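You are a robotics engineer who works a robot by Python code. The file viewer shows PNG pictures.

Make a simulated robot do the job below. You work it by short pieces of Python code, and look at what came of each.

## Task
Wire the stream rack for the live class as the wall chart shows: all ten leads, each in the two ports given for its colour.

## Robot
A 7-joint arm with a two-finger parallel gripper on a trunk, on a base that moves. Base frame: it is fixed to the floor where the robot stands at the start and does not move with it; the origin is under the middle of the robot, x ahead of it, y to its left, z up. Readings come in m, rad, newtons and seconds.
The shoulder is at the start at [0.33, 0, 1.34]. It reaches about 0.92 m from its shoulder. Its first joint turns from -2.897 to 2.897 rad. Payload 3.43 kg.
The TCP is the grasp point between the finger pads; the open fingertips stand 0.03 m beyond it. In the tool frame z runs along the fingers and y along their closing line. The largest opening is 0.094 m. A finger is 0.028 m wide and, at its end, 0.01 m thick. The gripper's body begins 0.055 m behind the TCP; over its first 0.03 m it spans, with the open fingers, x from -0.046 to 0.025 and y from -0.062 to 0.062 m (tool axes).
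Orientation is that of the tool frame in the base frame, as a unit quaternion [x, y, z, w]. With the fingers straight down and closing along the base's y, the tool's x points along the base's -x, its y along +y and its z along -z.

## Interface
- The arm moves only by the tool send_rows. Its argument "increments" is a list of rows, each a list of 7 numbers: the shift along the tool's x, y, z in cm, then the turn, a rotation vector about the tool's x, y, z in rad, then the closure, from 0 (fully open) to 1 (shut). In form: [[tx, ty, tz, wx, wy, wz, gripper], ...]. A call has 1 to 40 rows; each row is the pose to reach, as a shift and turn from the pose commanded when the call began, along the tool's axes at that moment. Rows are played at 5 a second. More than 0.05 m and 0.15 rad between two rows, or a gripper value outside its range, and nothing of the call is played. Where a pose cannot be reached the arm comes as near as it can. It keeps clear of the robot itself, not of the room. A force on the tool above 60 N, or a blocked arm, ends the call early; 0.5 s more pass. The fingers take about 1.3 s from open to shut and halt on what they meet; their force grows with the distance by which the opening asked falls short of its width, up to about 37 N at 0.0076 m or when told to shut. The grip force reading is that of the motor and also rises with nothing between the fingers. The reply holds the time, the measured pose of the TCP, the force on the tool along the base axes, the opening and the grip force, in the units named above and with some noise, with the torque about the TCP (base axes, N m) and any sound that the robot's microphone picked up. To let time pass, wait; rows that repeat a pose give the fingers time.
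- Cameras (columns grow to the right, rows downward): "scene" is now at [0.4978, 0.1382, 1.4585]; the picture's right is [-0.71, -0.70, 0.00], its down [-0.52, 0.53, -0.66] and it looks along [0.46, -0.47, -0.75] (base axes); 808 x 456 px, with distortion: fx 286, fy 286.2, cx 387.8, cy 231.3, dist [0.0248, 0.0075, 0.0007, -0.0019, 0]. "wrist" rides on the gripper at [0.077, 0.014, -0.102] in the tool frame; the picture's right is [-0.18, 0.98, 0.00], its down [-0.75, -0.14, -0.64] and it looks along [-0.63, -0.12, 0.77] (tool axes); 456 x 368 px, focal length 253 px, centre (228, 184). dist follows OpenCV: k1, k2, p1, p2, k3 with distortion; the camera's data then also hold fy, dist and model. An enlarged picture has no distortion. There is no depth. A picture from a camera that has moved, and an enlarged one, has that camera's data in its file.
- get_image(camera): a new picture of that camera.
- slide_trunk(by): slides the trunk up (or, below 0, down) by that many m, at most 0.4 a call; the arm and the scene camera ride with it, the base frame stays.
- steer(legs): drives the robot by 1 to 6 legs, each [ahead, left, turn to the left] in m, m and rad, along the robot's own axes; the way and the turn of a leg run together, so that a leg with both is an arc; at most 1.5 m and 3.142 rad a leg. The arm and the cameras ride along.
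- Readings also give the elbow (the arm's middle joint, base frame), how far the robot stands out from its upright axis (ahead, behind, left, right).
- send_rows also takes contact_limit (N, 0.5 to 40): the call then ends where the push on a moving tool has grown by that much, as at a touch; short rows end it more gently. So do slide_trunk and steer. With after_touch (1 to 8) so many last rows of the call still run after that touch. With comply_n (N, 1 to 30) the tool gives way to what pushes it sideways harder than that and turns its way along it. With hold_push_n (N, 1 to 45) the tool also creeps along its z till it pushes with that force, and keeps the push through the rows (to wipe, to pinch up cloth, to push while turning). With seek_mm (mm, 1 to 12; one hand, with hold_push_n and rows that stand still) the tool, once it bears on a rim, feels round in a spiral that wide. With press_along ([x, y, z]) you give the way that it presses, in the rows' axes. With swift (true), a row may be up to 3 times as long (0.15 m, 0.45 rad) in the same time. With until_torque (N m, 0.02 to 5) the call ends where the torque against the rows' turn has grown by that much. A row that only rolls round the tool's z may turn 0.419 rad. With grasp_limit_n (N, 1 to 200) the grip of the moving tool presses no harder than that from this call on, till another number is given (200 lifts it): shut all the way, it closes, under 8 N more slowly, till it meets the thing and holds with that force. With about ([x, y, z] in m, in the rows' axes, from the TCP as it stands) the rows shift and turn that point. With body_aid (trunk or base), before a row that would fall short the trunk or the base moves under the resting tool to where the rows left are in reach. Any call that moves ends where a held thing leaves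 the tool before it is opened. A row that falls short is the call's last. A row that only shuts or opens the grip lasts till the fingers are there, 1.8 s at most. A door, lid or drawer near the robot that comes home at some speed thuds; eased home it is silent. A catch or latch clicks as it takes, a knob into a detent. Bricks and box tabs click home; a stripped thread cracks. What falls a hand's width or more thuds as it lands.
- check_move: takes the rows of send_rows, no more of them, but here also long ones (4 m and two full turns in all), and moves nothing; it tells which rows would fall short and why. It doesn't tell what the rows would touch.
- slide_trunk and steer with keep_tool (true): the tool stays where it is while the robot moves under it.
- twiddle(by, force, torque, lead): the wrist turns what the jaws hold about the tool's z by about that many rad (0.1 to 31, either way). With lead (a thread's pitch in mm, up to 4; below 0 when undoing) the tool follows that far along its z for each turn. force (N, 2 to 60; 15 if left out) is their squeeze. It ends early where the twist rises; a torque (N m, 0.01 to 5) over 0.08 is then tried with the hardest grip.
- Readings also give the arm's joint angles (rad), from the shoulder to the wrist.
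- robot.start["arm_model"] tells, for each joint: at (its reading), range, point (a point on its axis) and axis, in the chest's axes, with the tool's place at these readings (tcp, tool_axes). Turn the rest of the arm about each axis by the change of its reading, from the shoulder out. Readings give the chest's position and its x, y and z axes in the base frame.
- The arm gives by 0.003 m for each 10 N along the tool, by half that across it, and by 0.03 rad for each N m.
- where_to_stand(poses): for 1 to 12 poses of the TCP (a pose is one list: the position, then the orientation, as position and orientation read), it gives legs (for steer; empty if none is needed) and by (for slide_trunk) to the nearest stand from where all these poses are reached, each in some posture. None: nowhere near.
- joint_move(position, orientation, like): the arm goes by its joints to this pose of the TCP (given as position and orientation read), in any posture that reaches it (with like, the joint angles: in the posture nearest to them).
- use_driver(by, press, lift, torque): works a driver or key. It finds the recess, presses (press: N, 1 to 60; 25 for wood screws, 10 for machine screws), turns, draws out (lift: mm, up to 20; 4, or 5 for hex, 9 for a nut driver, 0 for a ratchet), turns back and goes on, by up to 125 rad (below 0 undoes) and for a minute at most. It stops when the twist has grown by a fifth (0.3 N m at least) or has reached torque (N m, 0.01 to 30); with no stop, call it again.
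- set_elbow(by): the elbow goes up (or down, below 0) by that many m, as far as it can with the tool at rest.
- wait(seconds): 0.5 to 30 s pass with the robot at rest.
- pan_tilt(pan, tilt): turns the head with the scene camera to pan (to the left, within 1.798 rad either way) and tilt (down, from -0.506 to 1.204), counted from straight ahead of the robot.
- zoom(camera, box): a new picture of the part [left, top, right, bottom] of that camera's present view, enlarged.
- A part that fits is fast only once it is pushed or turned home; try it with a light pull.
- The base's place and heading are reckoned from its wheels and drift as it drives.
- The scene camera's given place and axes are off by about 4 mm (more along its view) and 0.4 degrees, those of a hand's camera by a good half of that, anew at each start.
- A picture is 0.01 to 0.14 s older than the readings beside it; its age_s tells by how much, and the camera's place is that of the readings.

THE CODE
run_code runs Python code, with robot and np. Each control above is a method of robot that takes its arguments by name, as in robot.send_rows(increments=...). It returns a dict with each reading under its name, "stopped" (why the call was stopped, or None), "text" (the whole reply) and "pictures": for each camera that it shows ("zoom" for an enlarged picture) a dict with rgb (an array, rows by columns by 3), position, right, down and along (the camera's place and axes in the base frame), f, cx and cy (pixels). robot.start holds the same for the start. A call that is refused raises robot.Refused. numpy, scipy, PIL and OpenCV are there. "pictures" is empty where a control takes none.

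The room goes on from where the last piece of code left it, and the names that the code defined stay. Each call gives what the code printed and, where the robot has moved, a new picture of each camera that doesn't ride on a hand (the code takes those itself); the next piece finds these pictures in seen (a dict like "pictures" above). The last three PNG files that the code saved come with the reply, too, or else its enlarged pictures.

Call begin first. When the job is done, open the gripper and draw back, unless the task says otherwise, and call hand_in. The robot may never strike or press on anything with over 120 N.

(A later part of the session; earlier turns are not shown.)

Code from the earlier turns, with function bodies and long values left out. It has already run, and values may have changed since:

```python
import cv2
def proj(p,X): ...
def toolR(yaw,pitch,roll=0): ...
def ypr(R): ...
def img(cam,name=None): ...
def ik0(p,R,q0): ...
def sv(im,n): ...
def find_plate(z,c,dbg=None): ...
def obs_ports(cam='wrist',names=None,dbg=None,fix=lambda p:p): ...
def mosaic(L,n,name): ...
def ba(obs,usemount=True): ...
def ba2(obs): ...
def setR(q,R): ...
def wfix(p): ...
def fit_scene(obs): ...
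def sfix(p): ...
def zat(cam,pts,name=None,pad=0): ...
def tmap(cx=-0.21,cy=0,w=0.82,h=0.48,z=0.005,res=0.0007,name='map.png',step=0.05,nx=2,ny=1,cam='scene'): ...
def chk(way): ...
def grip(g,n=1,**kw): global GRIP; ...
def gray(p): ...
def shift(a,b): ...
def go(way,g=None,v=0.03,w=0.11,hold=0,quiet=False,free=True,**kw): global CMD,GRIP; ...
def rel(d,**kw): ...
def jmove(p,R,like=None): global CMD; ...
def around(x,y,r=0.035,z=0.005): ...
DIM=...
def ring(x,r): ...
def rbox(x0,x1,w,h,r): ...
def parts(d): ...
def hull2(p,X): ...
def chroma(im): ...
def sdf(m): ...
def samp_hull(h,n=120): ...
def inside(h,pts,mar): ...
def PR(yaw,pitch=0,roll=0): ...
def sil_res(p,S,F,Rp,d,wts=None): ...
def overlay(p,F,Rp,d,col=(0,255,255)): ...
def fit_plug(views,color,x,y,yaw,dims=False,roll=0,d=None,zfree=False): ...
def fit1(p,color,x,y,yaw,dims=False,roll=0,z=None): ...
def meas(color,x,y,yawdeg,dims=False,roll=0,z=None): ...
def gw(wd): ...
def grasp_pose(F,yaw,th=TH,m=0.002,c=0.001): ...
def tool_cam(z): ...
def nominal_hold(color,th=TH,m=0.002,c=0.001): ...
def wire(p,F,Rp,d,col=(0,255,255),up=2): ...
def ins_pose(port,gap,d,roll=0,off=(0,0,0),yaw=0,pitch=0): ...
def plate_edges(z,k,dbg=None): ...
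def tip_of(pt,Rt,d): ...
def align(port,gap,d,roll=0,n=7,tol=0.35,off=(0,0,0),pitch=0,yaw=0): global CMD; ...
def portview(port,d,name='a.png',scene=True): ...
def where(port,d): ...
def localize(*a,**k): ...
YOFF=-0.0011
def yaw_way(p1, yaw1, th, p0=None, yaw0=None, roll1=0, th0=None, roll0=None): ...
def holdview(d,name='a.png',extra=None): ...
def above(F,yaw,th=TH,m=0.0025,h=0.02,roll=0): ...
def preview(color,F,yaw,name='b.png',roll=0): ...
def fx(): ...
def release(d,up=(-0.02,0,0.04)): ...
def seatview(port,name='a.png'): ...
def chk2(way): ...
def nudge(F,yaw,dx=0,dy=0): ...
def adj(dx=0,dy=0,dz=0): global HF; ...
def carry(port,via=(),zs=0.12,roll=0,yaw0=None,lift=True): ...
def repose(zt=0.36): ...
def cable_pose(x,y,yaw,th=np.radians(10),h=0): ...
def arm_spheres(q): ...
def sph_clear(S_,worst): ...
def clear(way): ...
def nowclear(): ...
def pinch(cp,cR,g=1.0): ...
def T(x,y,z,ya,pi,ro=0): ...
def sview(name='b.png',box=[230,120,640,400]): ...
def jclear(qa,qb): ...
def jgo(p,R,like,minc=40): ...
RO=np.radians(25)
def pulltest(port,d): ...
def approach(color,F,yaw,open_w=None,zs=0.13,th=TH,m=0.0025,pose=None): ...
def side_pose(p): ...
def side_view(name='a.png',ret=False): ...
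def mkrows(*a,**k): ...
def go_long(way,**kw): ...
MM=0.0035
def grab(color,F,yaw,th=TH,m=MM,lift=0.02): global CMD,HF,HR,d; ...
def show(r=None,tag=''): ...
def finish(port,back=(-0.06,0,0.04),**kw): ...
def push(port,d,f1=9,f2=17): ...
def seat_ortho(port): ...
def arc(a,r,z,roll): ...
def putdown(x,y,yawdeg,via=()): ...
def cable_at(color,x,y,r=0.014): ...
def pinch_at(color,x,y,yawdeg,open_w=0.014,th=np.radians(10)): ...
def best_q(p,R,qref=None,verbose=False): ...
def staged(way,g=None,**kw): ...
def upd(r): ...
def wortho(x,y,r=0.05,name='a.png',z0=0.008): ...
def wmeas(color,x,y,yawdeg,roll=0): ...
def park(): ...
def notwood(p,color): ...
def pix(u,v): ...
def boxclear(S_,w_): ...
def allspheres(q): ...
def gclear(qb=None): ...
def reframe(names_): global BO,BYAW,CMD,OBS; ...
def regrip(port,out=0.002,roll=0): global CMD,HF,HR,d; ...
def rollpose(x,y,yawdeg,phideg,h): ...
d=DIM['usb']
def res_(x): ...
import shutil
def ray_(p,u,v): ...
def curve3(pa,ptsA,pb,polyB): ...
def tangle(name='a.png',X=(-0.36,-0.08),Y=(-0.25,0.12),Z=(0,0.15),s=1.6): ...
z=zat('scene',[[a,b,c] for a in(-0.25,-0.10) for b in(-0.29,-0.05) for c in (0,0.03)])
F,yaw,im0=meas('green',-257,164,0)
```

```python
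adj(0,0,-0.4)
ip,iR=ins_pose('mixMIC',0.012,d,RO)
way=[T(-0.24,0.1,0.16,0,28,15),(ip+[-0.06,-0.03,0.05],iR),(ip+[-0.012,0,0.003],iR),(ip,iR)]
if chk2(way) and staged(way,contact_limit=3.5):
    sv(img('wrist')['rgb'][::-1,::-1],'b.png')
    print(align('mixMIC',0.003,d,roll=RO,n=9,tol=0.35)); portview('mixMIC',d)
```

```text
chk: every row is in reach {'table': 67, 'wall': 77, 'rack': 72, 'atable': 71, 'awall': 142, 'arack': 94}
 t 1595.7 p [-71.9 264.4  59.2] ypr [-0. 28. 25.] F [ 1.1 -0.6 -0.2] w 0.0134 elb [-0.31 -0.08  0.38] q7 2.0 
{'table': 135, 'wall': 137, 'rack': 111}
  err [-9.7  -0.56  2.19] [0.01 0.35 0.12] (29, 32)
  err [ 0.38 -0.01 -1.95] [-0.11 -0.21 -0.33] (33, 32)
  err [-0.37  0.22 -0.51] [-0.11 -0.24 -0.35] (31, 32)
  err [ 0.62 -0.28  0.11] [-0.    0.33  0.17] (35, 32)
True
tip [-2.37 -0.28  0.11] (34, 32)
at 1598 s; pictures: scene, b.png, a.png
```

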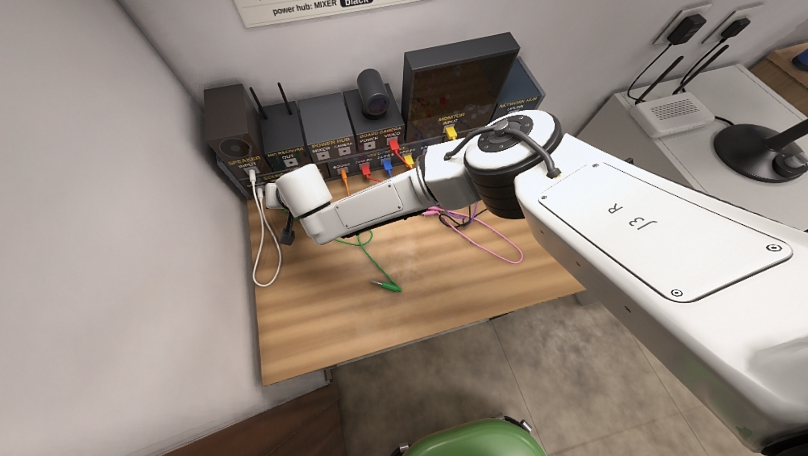

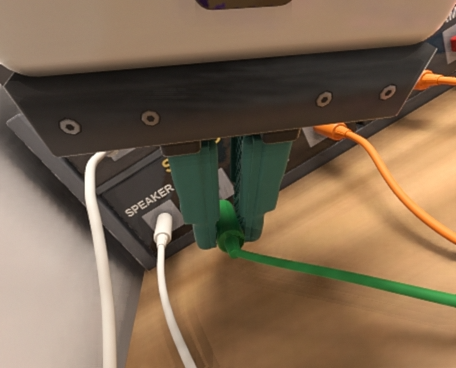

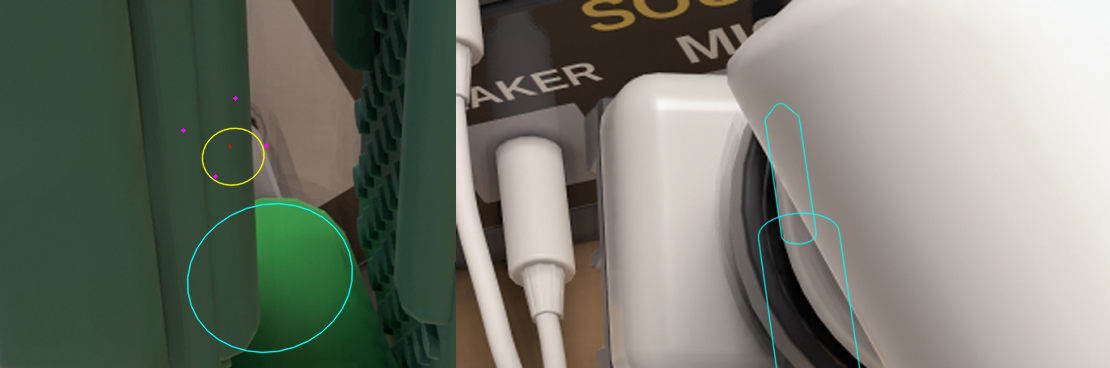

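```python
print(finish('mixMIC',back=(-0.06,-0.03,0.04)))
```

```text
tip [-2.37 -0.28  0.11] [-0.  28.4 25. ] (34, 32)
  tip [6.81 0.6  0.08] [-0.3 28.1 24.8] (33, 38)
 t 1610.2 p [-29.3 267.2  58.7] ypr [-0. 28. 25.] F [-3.   0.1 -0.4] w 0.0134 elb [-0.3  -0.05  0.39] q7 1.9 STOP
   >> heard: snap
  tip [29.53  0.49 -0.13] [ 0.  27.9 24.6] (32, 46)
snap True depth 29.5 of 30.0
  tip [29.54  0.5  -0.13] [ 0.  27.8 24.6] (31, 46)
  tip [29.57  0.41 -0.06] [-0.1 28.2 25. ] (33, 48)
pull [ 2.1  2.6 -3. ] moved 0.03
 t 1613.4 p [-29.1 264.8  57.7] ypr [-0. 28. 25.] F [ 0.4  0.9 -1.2] w 0.0225 elb [-0.3  -0.05  0.39] q7 1.9 
jgo [ 1.79  1.4  -1.9   2.09  1.09 -1.24  0.85] 0.0 {'table': 162, 'wall': 203, 'rack': 104, 'ymin': -497}
 t 1620.8 p [-310.1 -420.2  219. ] ypr [-29.  17.  -0.] F [-0.5  0.2  0.2] w 0.0225 elb [-0.71 -0.4   0.46] q7 0.9 
True
at 1621 s; pictures: scene, a.png, map.png
```

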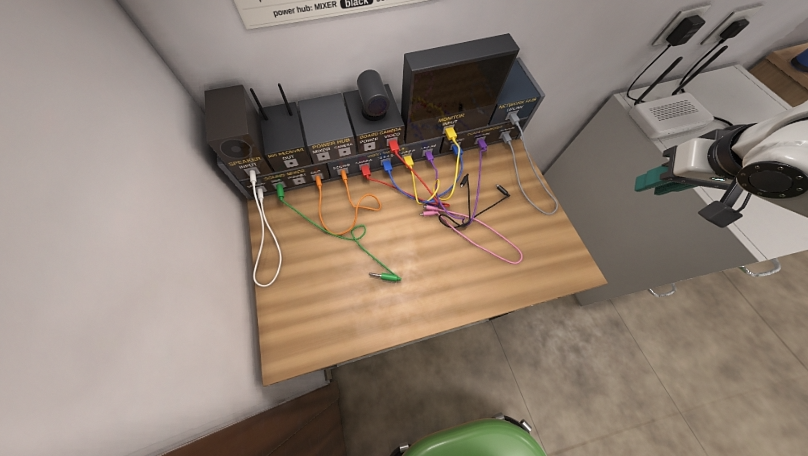

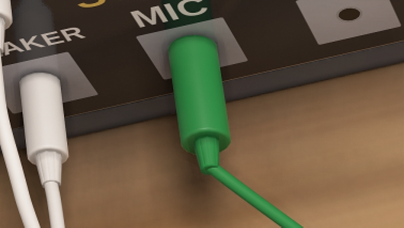

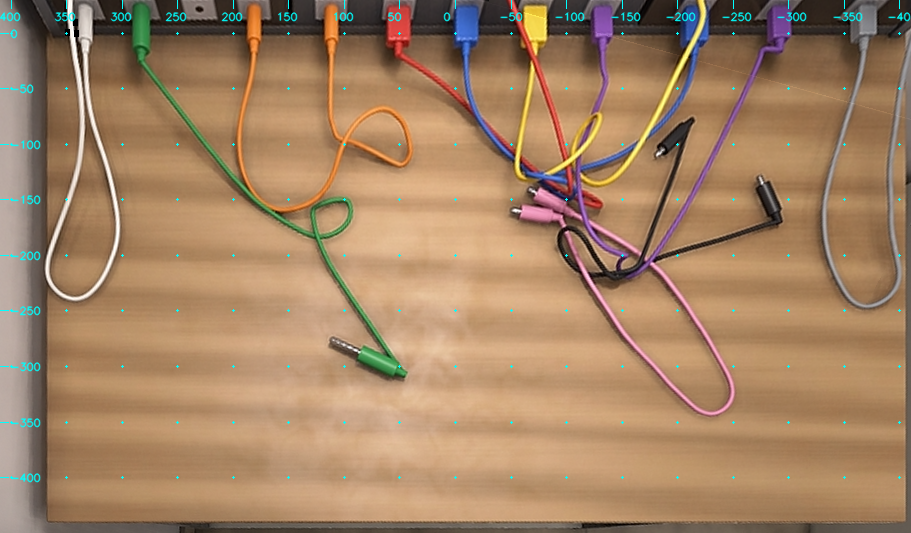

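```python
ZS=zat('scene',[[a,b,c] for a in(-0.24,-0.14) for b in(-0.19,-0.05) for c in (0,0.03)]); sv(cv2.resize(ZS['rgb'],None,fx=1.5,fy=1.5,interpolation=cv2.INTER_CUBIC),'a.png')
way=[T(-0.15,-0.17,0.15,20,10)]
if chk2(way):
    go(way,quiet=True,hold=3)
    ZW=zat('wrist',[[a,b,c] for a in(-0.24,-0.15) for b in(-0.18,-0.06) for c in (0,0.03)]); sv(cv2.resize(ZW['rgb'][::-1,::-1],None,fx=2,fy=2,interpolation=cv2.INTER_CUBIC),'b.png'); print(ZW['rgb'].shape)
```

```text
chk: every row is in reach {'table': 191, 'wall': 489, 'rack': 118, 'atable': 296, 'awall': 470, 'arack': 119}
(368, 456, 3)
at 1624 s; pictures: scene, a.png, b.png
```

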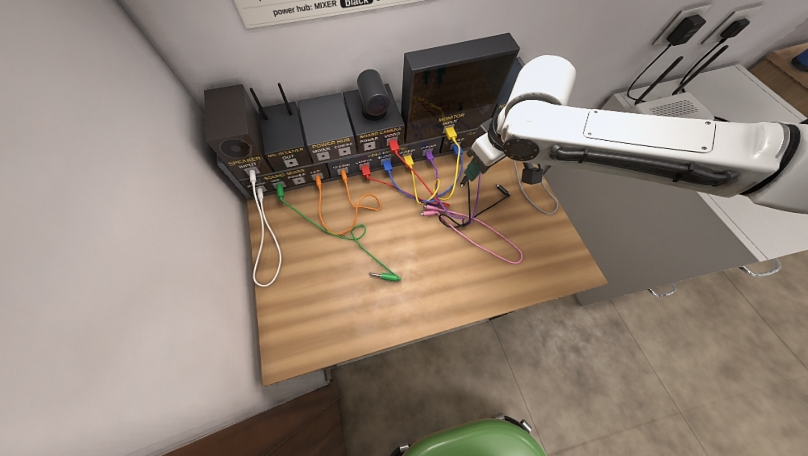

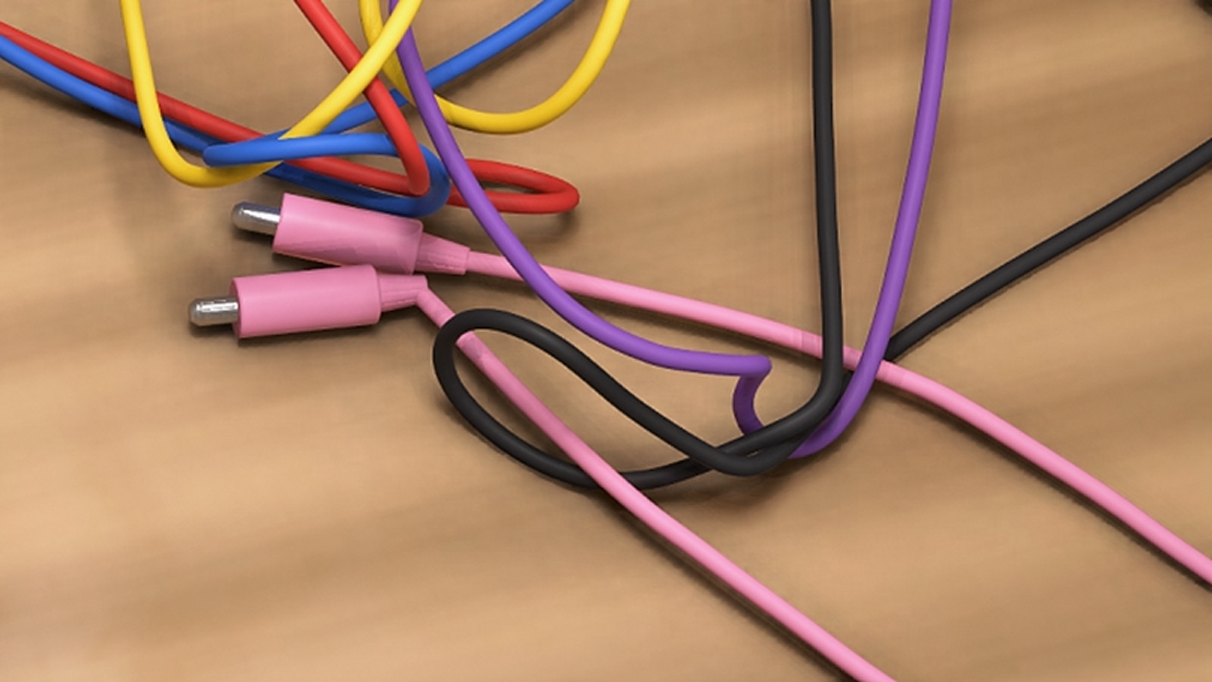

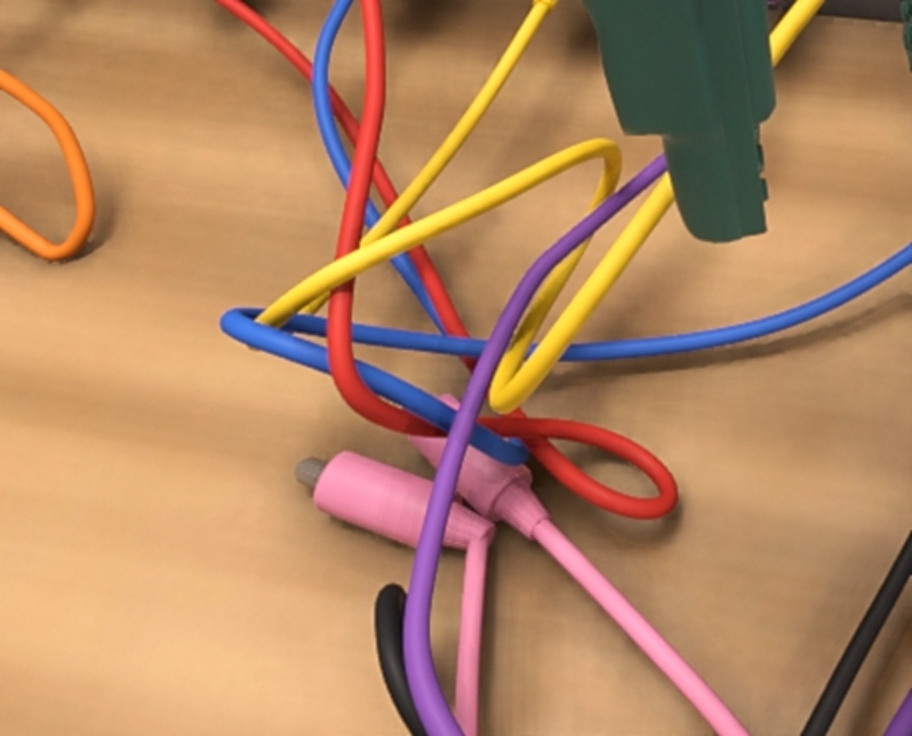

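```python
way=[T(-0.19,-0.07,0.13,-35,10)]
if chk2(way):
    go(way,quiet=True,hold=3)
    ZW=zat('wrist',[[a,b,c] for a in(-0.24,-0.15) for b in(-0.18,-0.06) for c in (0,0.04)]); sv(cv2.resize(ZW['rgb'][::-1,::-1],None,fx=2,fy=2,interpolation=cv2.INTER_CUBIC),'b.png'); print(ZW['rgb'].shape)
```

```text
chk: every row is in reach {'table': 171, 'wall': 359, 'rack': 124, 'atable': 276, 'awall': 364, 'arack': 124}
(368, 456, 3)
at 1626 s; pictures: scene, b.png
```

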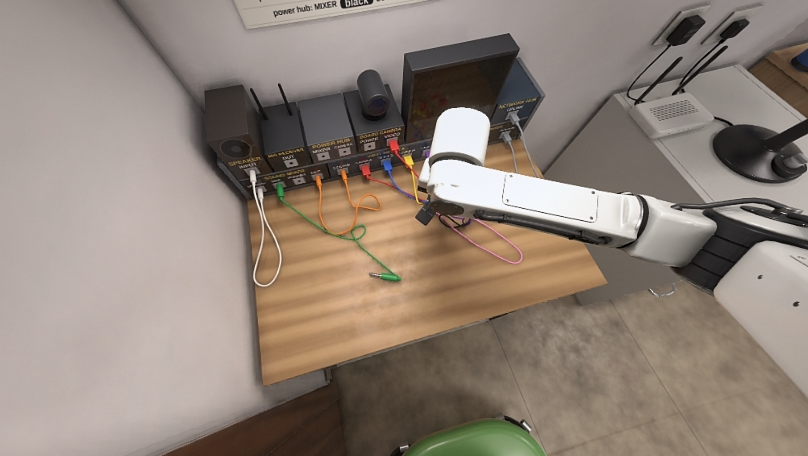

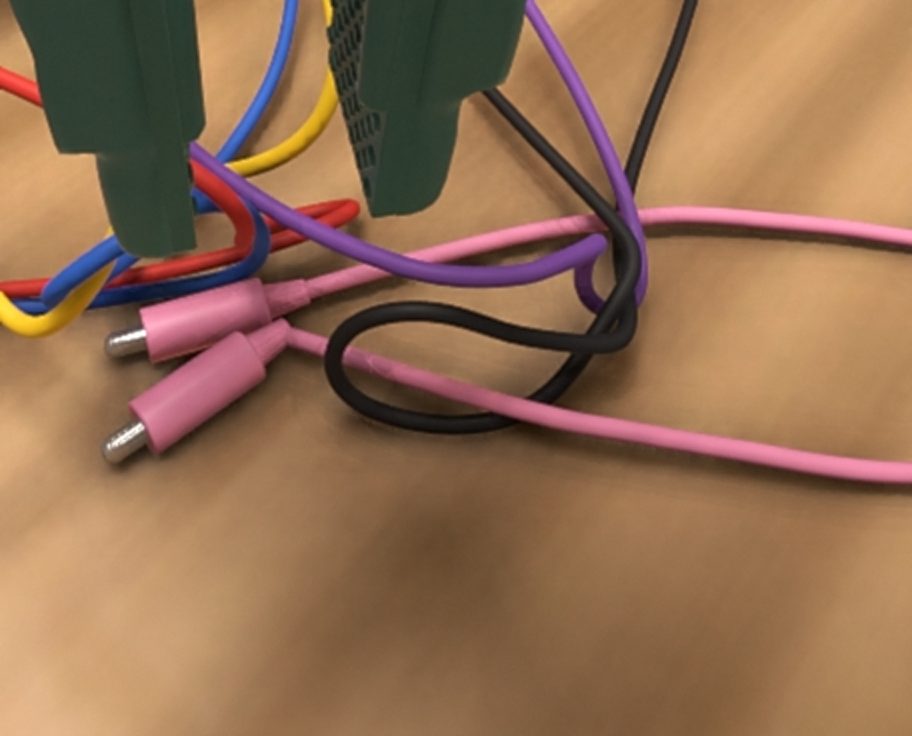

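```python
fl=lambda L_:[(456-1-u/2,368-1-v/2) for u,v in L_]
print('black'); KC=curve3(ZS,[(u/1.5,v/1.5) for u,v in [(443,350),(480,319),(530,332),(575,358),(620,397),(670,434),(715,460)]],ZW,fl([(345,392),(333,365),(342,335),(375,317),(415,311),(460,318),(510,333),(560,342),(610,344),(628,330)]))
print('purple'); PC=curve3(ZS,[(u/1.5,v/1.5) for u,v in [(500,232),(550,292),(600,330),(660,355),(720,363)]],ZW,fl([(250,190),(300,222),(350,250),(400,266),(450,275),(500,275),(550,264),(595,243)]))
sv(np.zeros((4,4,3),np.uint8),'z.png')
```

```text
black
[-186.6  -89.7   19.5] 0.1
[-199.3  -85.4   58.4] 0.71
[-192.8 -102.7   31.8] 0.1
[-199.3 -109.8   29.7] 0.16
[-208.1 -116.1   26.8] 0.12
[-215.7 -124.6   21.3] 0.1
[-223.  -130.9   21.1] 0.03
purple
[-175.1 -101.5   40.5] 0.34
[-190.3 -105.6   42.1] 0.27
[-202.7 -109.5   47.9] 0.13
[-214.6 -114.4   57.9] 0.05
[-210.4 -133.    36.6] 0.05
at 1626 s; pictures: none, as the robot has not moved
```

```python
go(T(-0.26,-0.2,0.2,-25,15),quiet=True); park()
print(pinch_at('pink',-0.318,-0.248,0))
```

```text
jgo [ 1.79  1.41 -1.9   2.1   1.09 -1.24  0.85] 0.0 {'table': 159, 'wall': 475, 'rack': 230, 'ymin': -495}
 t 1629.3 p [-309.8 -421.7  219.9] ypr [-29.  17.   0.] F [-0.   0.3 -1. ] w 0.0225 elb [-0.71 -0.41  0.46] q7 0.9 
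cable -317.9 -248.6 8
jgo [ 1.68  1.16 -2.1   2.25  0.87 -1.38  0.53] 0.0 {'table': 90, 'wall': 536, 'rack': 275, 'ymin': -486}
 t 1630.6 p [-316.1 -246.7  130.8] ypr [ 8. 10. -0.] F [-0.6 -0.5 -0.8] w 0.0225 elb [-0.67 -0.38  0.38] q7 0.5 
chk: every row is in reach {'table': 93, 'wall': 561, 'rack': 283, 'atable': 198, 'awall': 533, 'arack': 275}
 t 1632.2 p [-314.8 -247.6   52.8] ypr [ 8. 10.  0.] F [0.1 0.  0. ] w 0.0134 elb [-0.66 -0.35  0.34] q7 0.5 
 t 1635.9 p [-315.2 -248.2   32.5] ypr [ 8. 10.  0.] F [0.9 0.5 1.2] w 0.0134 elb [-0.66 -0.35  0.34] q7 0.5 STOP
touch at 0.5 mm
 t 1636.9 p [-315.1 -248.1   32.5] ypr [ 8. 10.  0.] F [-0.3  0.2  1.3] w 0.003 elb [-0.66 -0.35  0.34] q7 0.5 
True
at 1637 s; pictures: scene, b.png
```

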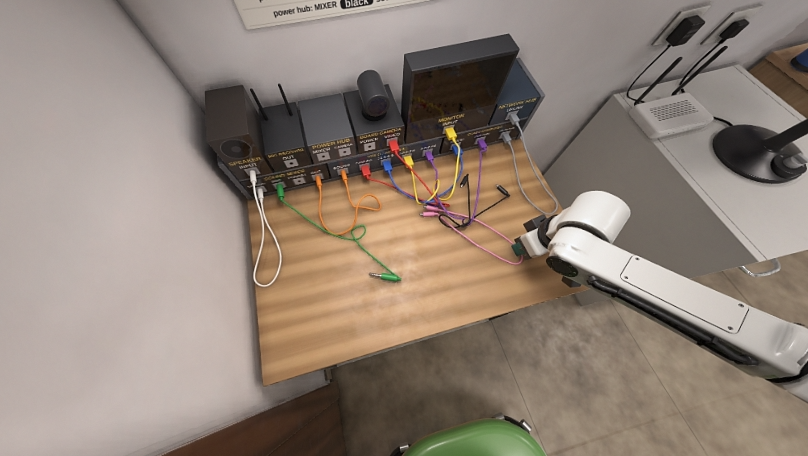

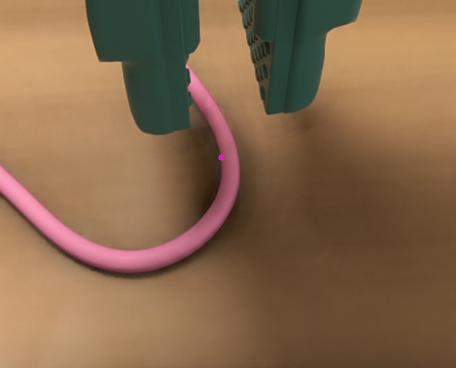

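```python
way=[T(-0.335,-0.265,0.07,8,10),T(-0.375,-0.30,0.14,8,10)]
if chk2(way): staged(way,v=0.005,contact_limit=3)
upd(robot.wait(seconds=1)); print(fx()); tangle(X=(-0.36,-0.08),Y=(-0.3,-0.03),Z=(0,0.08))
```

```text
chk: every row is in reach {'table': 79, 'wall': 565, 'rack': 286, 'atable': 184, 'awall': 536, 'arack': 278}
 t 1643.4 p [-374.4 -299.4  140.7] ypr [ 8. 10.  0.] F [-0.7  0.9 -0.2] w 0.003 elb [-0.74 -0.38  0.41] q7 0.4 
{'table': 284, 'wall': 583, 'rack': 354}
[ 0.1662  0.0411 -0.02  ]
at 1645 s; pictures: scene, a.png
```

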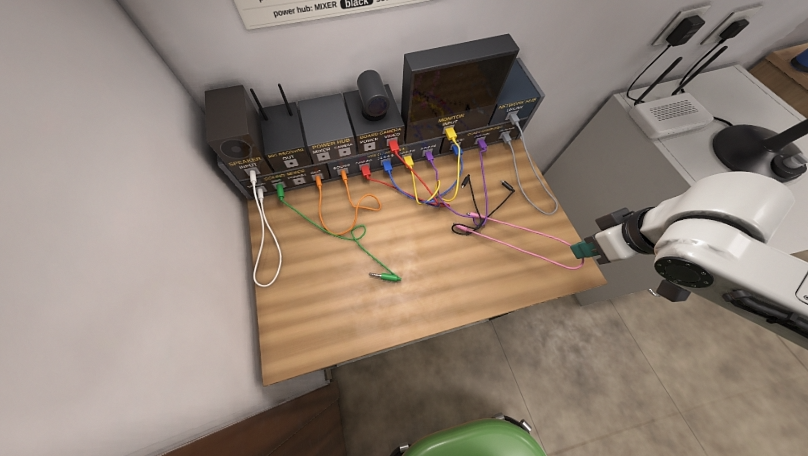

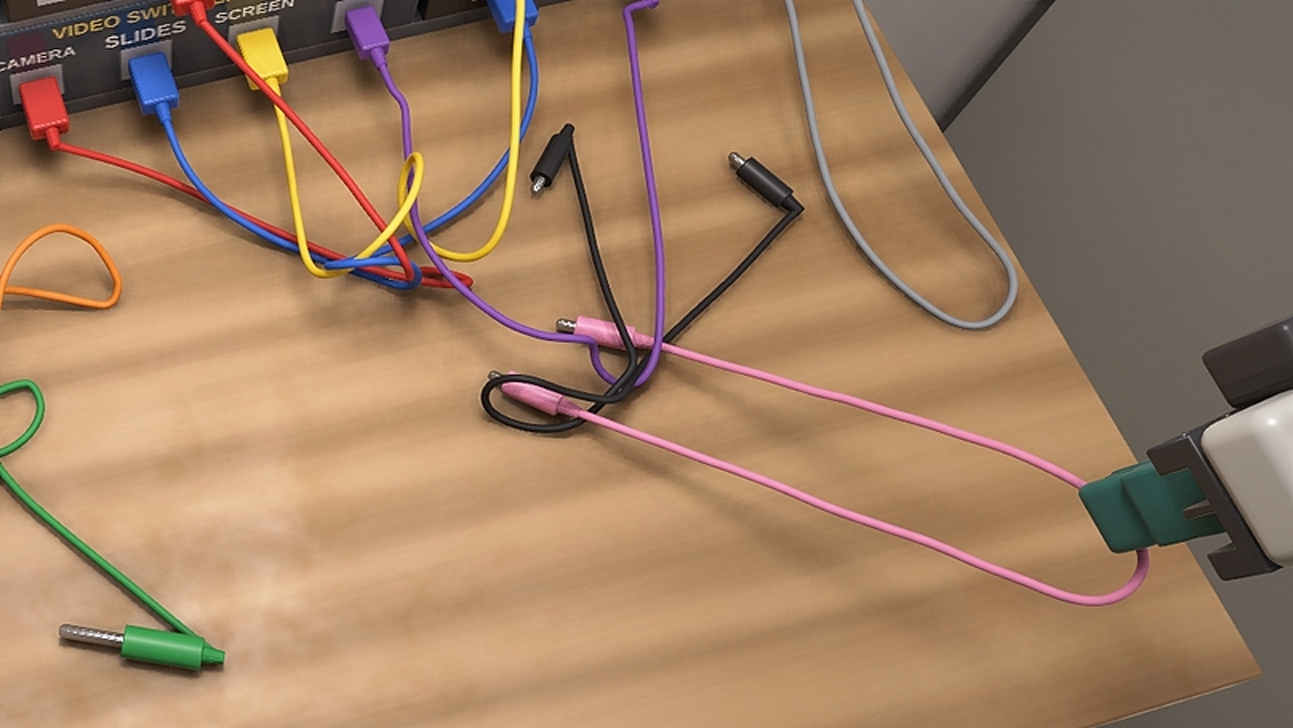

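```python
way=[T(-0.40,-0.33,0.2,8,10),T(-0.40,-0.335,0.27,8,10)]
if chk2(way): staged(way,v=0.005,contact_limit=3)
upd(robot.wait(seconds=1.5)); print(fx()); tangle(X=(-0.36,-0.08),Y=(-0.3,-0.03),Z=(0,0.08))
```

```text
chk: every row is in reach {'table': 190, 'wall': 618, 'rack': 346, 'atable': 295, 'awall': 587, 'arack': 343}
 t 1651.8 p [-399.8 -334.7  271. ] ypr [ 8. 10. -0.] F [-0.3  0.2 -0.2] w 0.0029 elb [-0.77 -0.4   0.52] q7 0.3 
{'table': 415, 'wall': 617, 'rack': 435}
[-0.0351  0.2778 -0.29  ]
at 1654 s; pictures: scene, a.png
```

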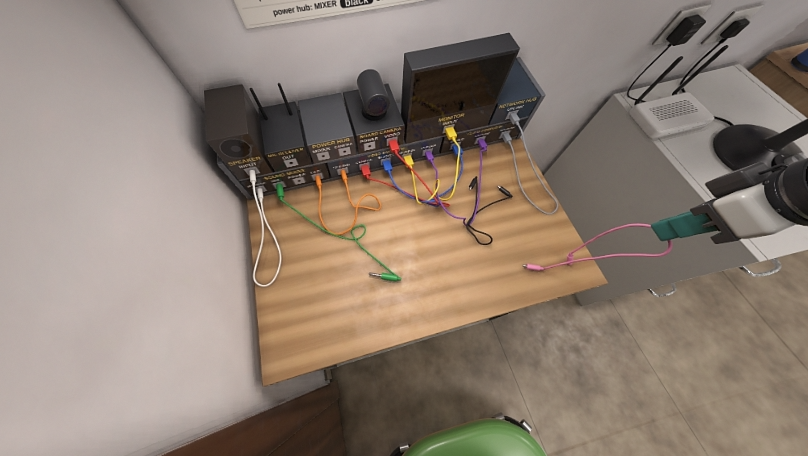

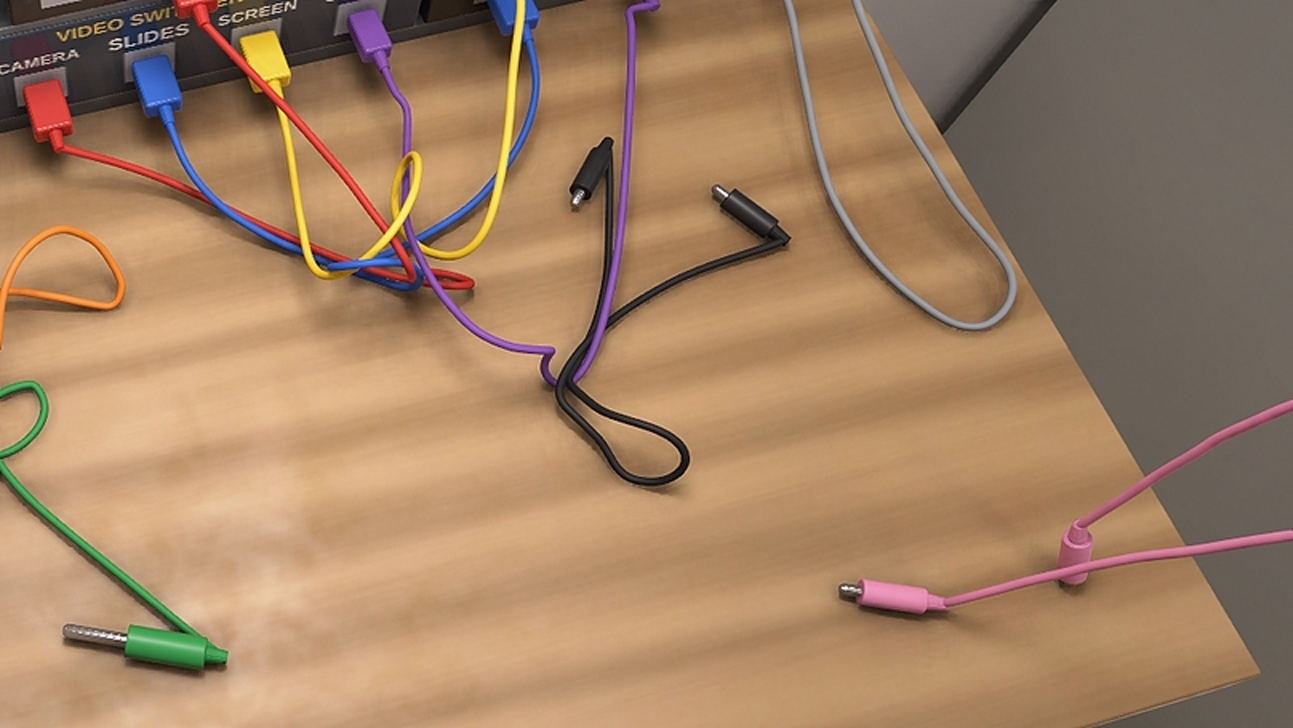

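```python
way=[T(-0.37,-0.27,0.335,5,5,15),T(-0.345,-0.075,0.335,0,0,30)]
way2=[T(-0.345,-0.11,0.27,0,0,25),T(-0.345,-0.19,0.19,0,0,15),T(-0.345,-0.27,0.10,0,3,5),T(-0.345,-0.315,0.04,0,5,0)]
if chk2(way+way2) and staged(way,v=0.008,contact_limit=3):
    upd(robot.wait(seconds=2.5)); staged(way2,v=0.008,contact_limit=3); upd(robot.wait(seconds=1))
sv(cv2.resize(img('wrist')['rgb'][::-1,::-1],None,fx=2,fy=2),'b.png')
```

```text
chk: would fall short: row 5, 6, 7, 8, 9 (row 5: the arm would meet the robot's body; short by 0.042 m and 0.052 rad; another posture of the arm reaches the last pose; with body_aid the robot looks for a place from which the rows are in reach) {'table': 82, 'wall': 428, 'rack': 295, 'atable': 187, 'awall': 492, 'arack': 279}
at 1654 s; pictures: scene, b.png
```

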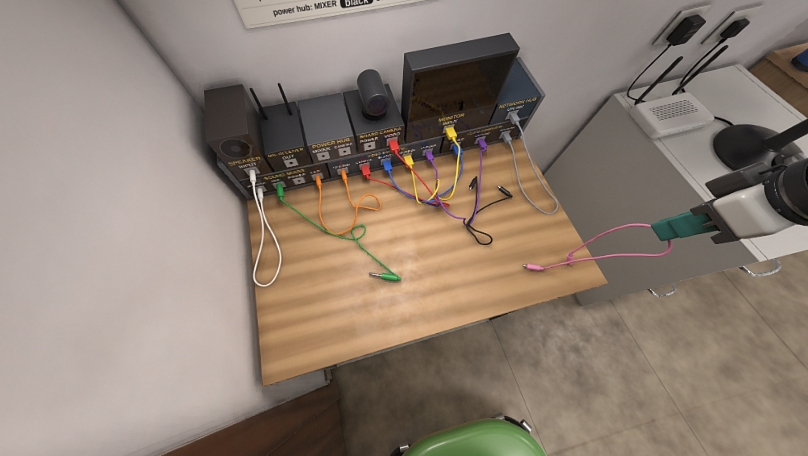

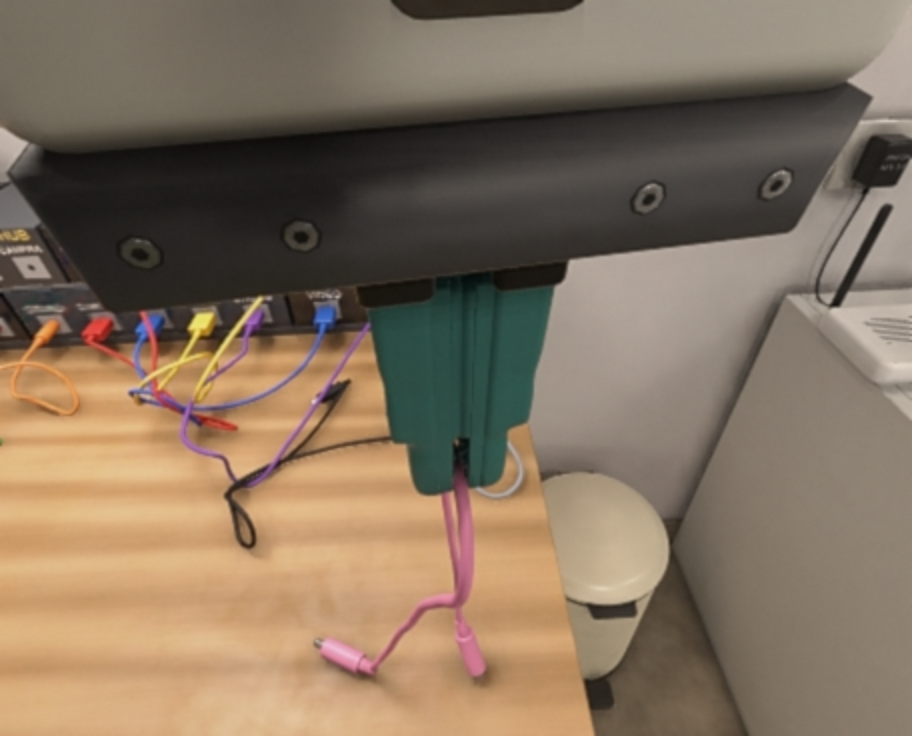

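```python
way=[T(-0.36,-0.27,0.335,5,-5,20),T(-0.33,-0.085,0.335,0,-22,40)]
way2=[T(-0.335,-0.115,0.27,0,-15,30),T(-0.34,-0.19,0.19,0,-5,15),T(-0.345,-0.27,0.10,0,3,5),T(-0.345,-0.315,0.04,0,5,0)]
if chk2(way+way2) and staged(way,v=0.008,contact_limit=3):
    upd(robot.wait(seconds=2.5)); staged(way2,v=0.008,contact_limit=3); upd(robot.wait(seconds=1))
sv(cv2.resize(img('wrist')['rgb'][::-1,::-1],None,fx=2,fy=2),'b.png')
```

```text
chk: every row is in reach {'table': 82, 'wall': 449, 'rack': 260, 'atable': 187, 'awall': 510, 'arack': 240}
 t 1666.2 p [-330.4  -84.7  335.2] ypr [  0. -22.  40.] F [-0.3 -0.1  0. ] w 0.0029 elb [-0.53 -0.41  0.51] q7 0.7 
{'table': 424, 'wall': 512, 'rack': 256}
 t 1685.4 p [-345.3 -316.    39.8] ypr [ 0.  5. -0.] F [0.4 0.1 0.3] w 0.0029 elb [-0.65 -0.4   0.42] q7 0.7 
{'table': 187, 'wall': 599, 'rack': 307}
at 1686 s; pictures: scene, b.png
```

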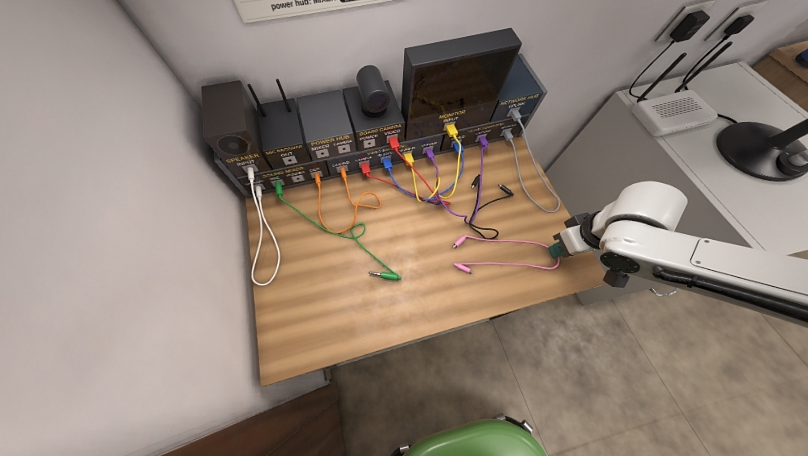

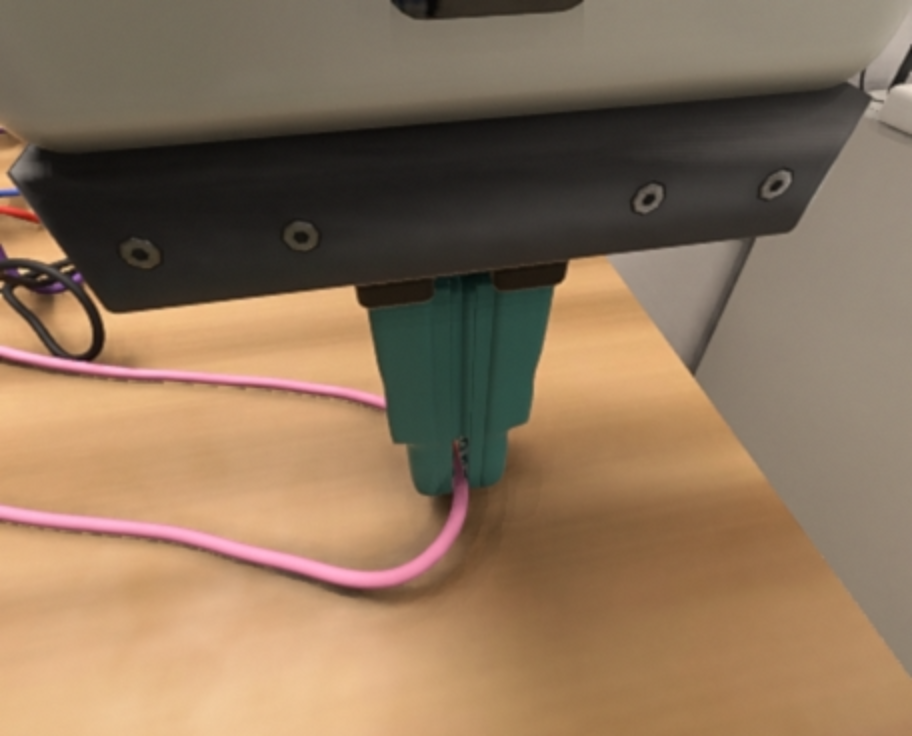

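```python
go(T(-0.36,-0.31,0.034,5,5),v=0.005,contact_limit=3,quiet=True); grip(gw(0.02)); rel([0,0,0.08],v=0.01,quiet=True); park(); upd(robot.wait(seconds=2)); tmap(res=0.0009)
ZS=zat('scene',[[a,b,c] for a in(-0.28,-0.18) for b in(-0.23,-0.12) for c in (0,0.03)]); sv(cv2.resize(ZS['rgb'],None,fx=1.5,fy=1.5,interpolation=cv2.INTER_CUBIC),'a.png')
way=[T(-0.23,-0.23,0.13,40,10)]
if chk2(way):
    go(way,quiet=True,hold=3)
    ZW=zat('wrist',[[a,b,c] for a in(-0.28,-0.2) for b in(-0.22,-0.13) for c in (0,0.04)]); sv(cv2.resize(ZW['rgb'][::-1,::-1],None,fx=2,fy=2,interpolation=cv2.INTER_CUBIC),'b.png'); print(ZW['rgb'].shape)
```

```text
t 1688.6 p [-361.2 -310.3   34.6] ypr [ 5.  5. -0.] F [-0.3 -0.3 -0. ] w 0.0196 elb [-0.66 -0.4   0.41] q7 0.6 
jgo [ 1.79  1.42 -1.88  2.11  1.11 -1.25  0.86] 0.0 {'table': 75, 'wall': 597, 'rack': 281, 'ymin': -496}
 t 1691.8 p [-309.8 -420.2  220. ] ypr [-29.  17.  -0.] F [ 0.1 -0.4  0.4] w 0.0196 elb [-0.7  -0.41  0.48] q7 0.9 
chk: every row is in reach {'table': 171, 'wall': 560, 'rack': 182, 'atable': 276, 'awall': 534, 'arack': 189}
(368, 456, 3)
at 1697 s; pictures: scene, map.png, a.png, b.png
```

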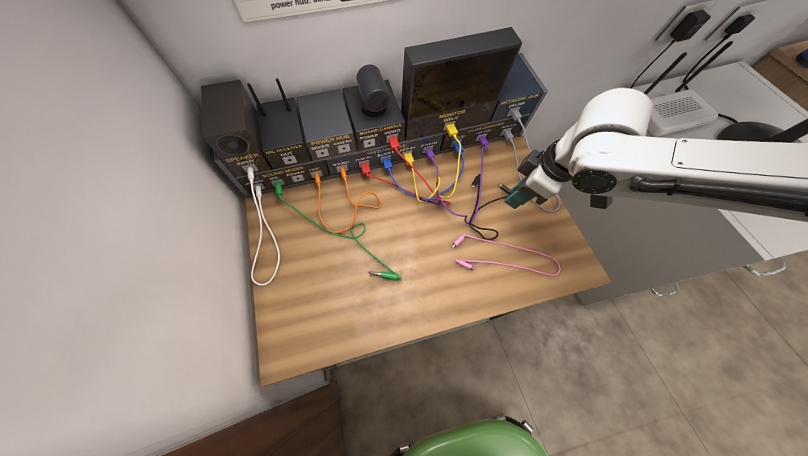

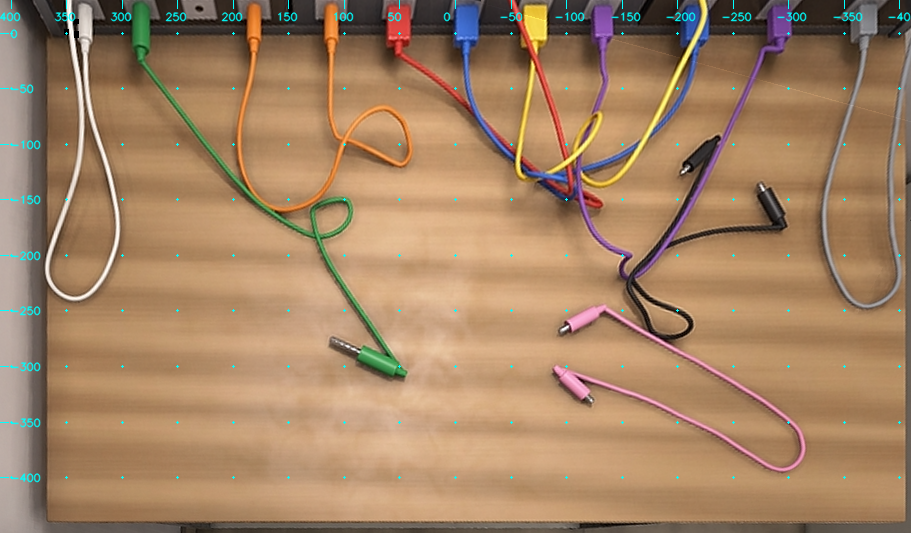

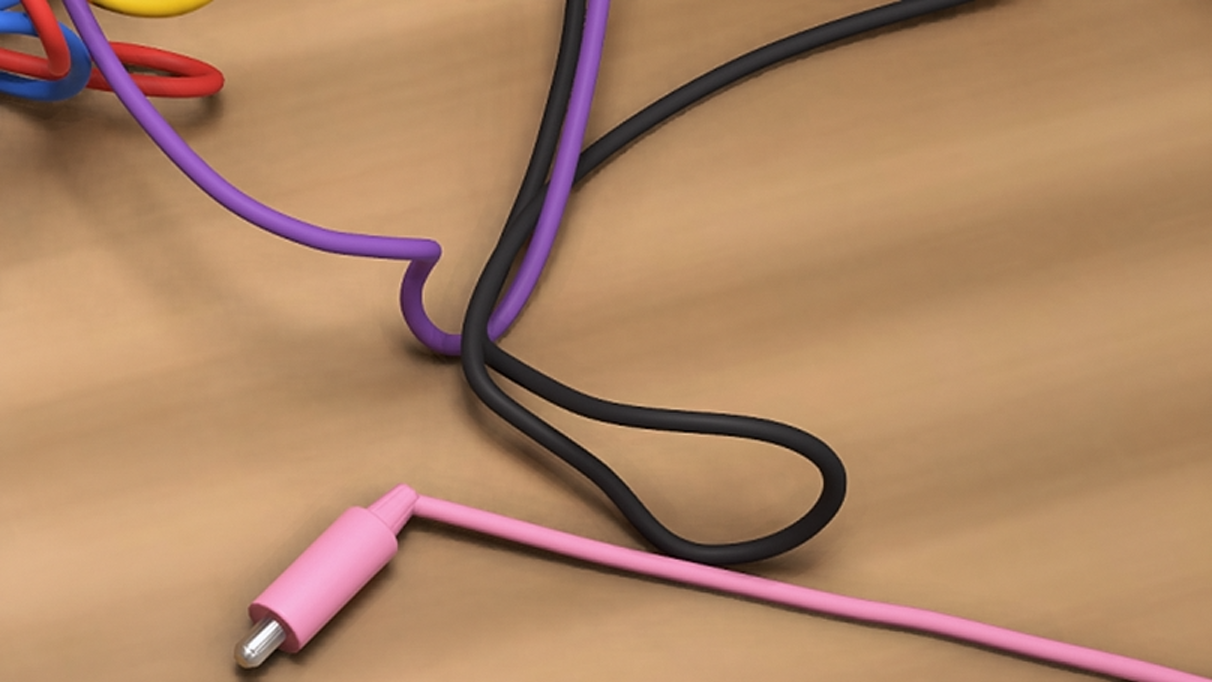

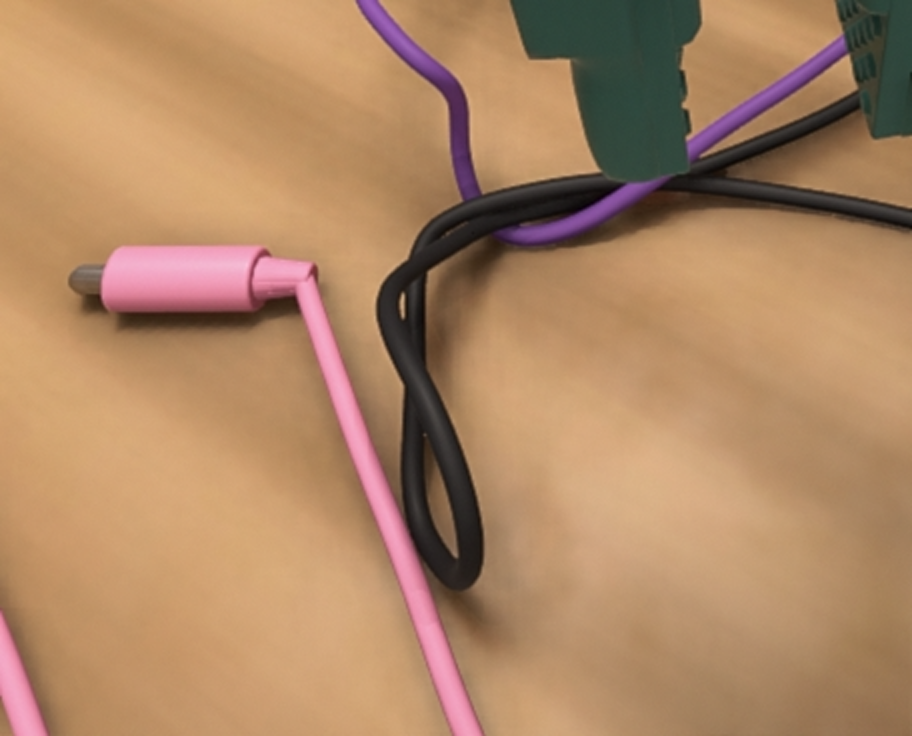

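```python
KC=curve3(ZS,[(u/1.5,v/1.5) for u,v in [(580,402),(640,417),(700,422),(750,427),(795,438),(828,463)]],ZW,fl([(400,278),(389,305),(397,345),(418,385),(440,430),(460,475),(470,520),(470,560),(463,578)]))
sv(np.zeros((4,4,3),np.uint8),'z.png')
```

```text
[-245.5 -161.6   28.2] 0.31
[-253.  -168.1   33.9] 0.28
[-258.2 -175.9   38.2] 0.41
[-261.7 -183.6   38.9] 0.3
[-265.4 -191.    37.6] 0.38
[-269.6 -197.5   32.1] 0.09
at 1697 s; pictures: none, as the robot has not moved
```

```python
Gp=np.array([-0.2607,-0.1815,0.038]); Rg=toolR(np.radians(62),np.radians(3))
cp=Gp-Rg@[0,YOFF,0.022]; pre=cp+Rg@[0,0,-0.025]
way=[(pre+[0,0,0.03],Rg),(pre,Rg)]
def wz(Gp,r=0.035):
    return zat('wrist',[Gp+[a,b,c] for a in(-r,r) for b in(-r,r) for c in(-0.02,0.02)])
if chk2(way):
    go_long(way,g=gw(0.016),v=0.015,hold=3)
    z=wz(Gp); im=z['rgb'].copy()
    for P_ in KC: u,v=proj(z,P_); cv2.circle(im,(int(u),int(v)),2,(255,0,255),-1)
    r=go((cp,Rg),v=0.003,contact_limit=2.5,hold=1); w0=wz(Gp)['rgb'][::-1,::-1]
    grip(1.0); w1=wz(Gp)['rgb'][::-1,::-1]
    sv(np.hstack([im[::-1,::-1],w0,w1]),'a.png')
```

```text
chk: every row is in reach {'table': 127, 'wall': 522, 'rack': 184, 'atable': 232, 'awall': 482, 'arack': 191}
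 t 1698.6 p [-262.1 -183.9   83. ] ypr [62.  3. -0.] F [ 0.2  0.  -0.4] w 0.0156 elb [-0.5  -0.39  0.46] q7 -0.0 
 t 1700.8 p [-262.8 -181.7   59.9] ypr [62.  3. -0.] F [0.3 0.1 0.7] w 0.0156 elb [-0.5  -0.38  0.44] q7 -0.1 
 t 1701.8 p [-262.6 -181.8   59.6] ypr [62.  3. -0.] F [-0.   0.2  0. ] w 0.0029 elb [-0.5  -0.38  0.44] q7 -0.1
at 1702 s; pictures: scene, a.png
```

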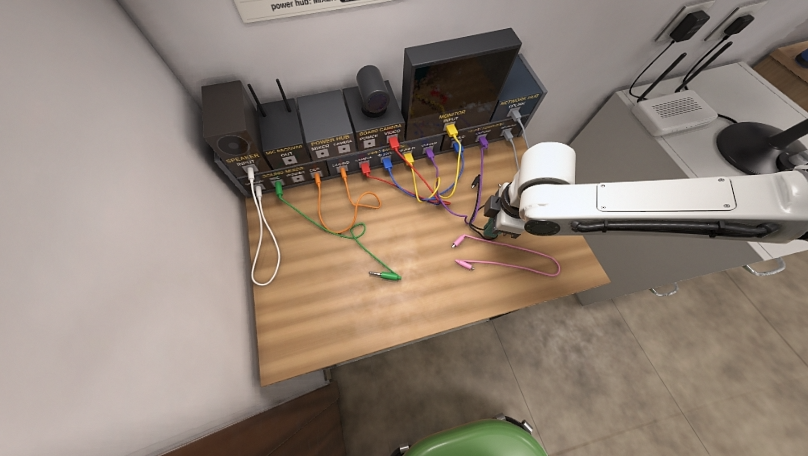

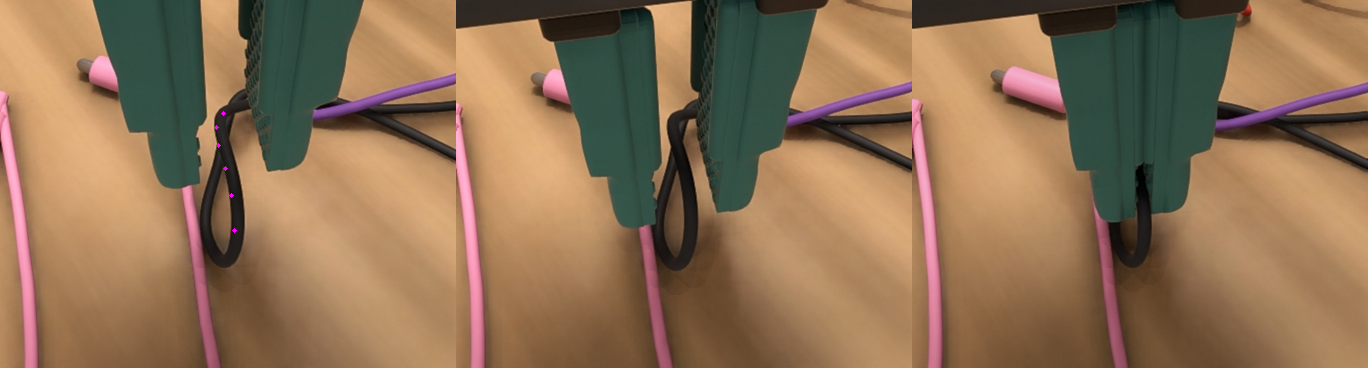

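```python
way=[T(-0.28,-0.165,0.14,55,0,0),T(-0.295,-0.14,0.25,40,-5,10),T(-0.295,-0.125,0.345,25,-12,25)]
if chk2(way): staged(way,v=0.005,contact_limit=3)
upd(robot.wait(seconds=1.5)); print(fx()); tangle(X=(-0.36,-0.08),Y=(-0.3,-0.03),Z=(0,0.15))
```

```text
chk: every row is in reach {'table': 113, 'wall': 465, 'rack': 199, 'atable': 218, 'awall': 450, 'arack': 203}
 t 1715.0 p [-294.4 -125.3  345.2] ypr [ 25. -12.  25.] F [ 0.2 -0.3 -1.1] w 0.0029 elb [-0.49 -0.39  0.59] q7 0.4 
{'table': 470, 'wall': 483, 'rack': 263}
[ 0.1834  0.1441 -0.4   ]
at 1717 s; pictures: scene, a.png
```

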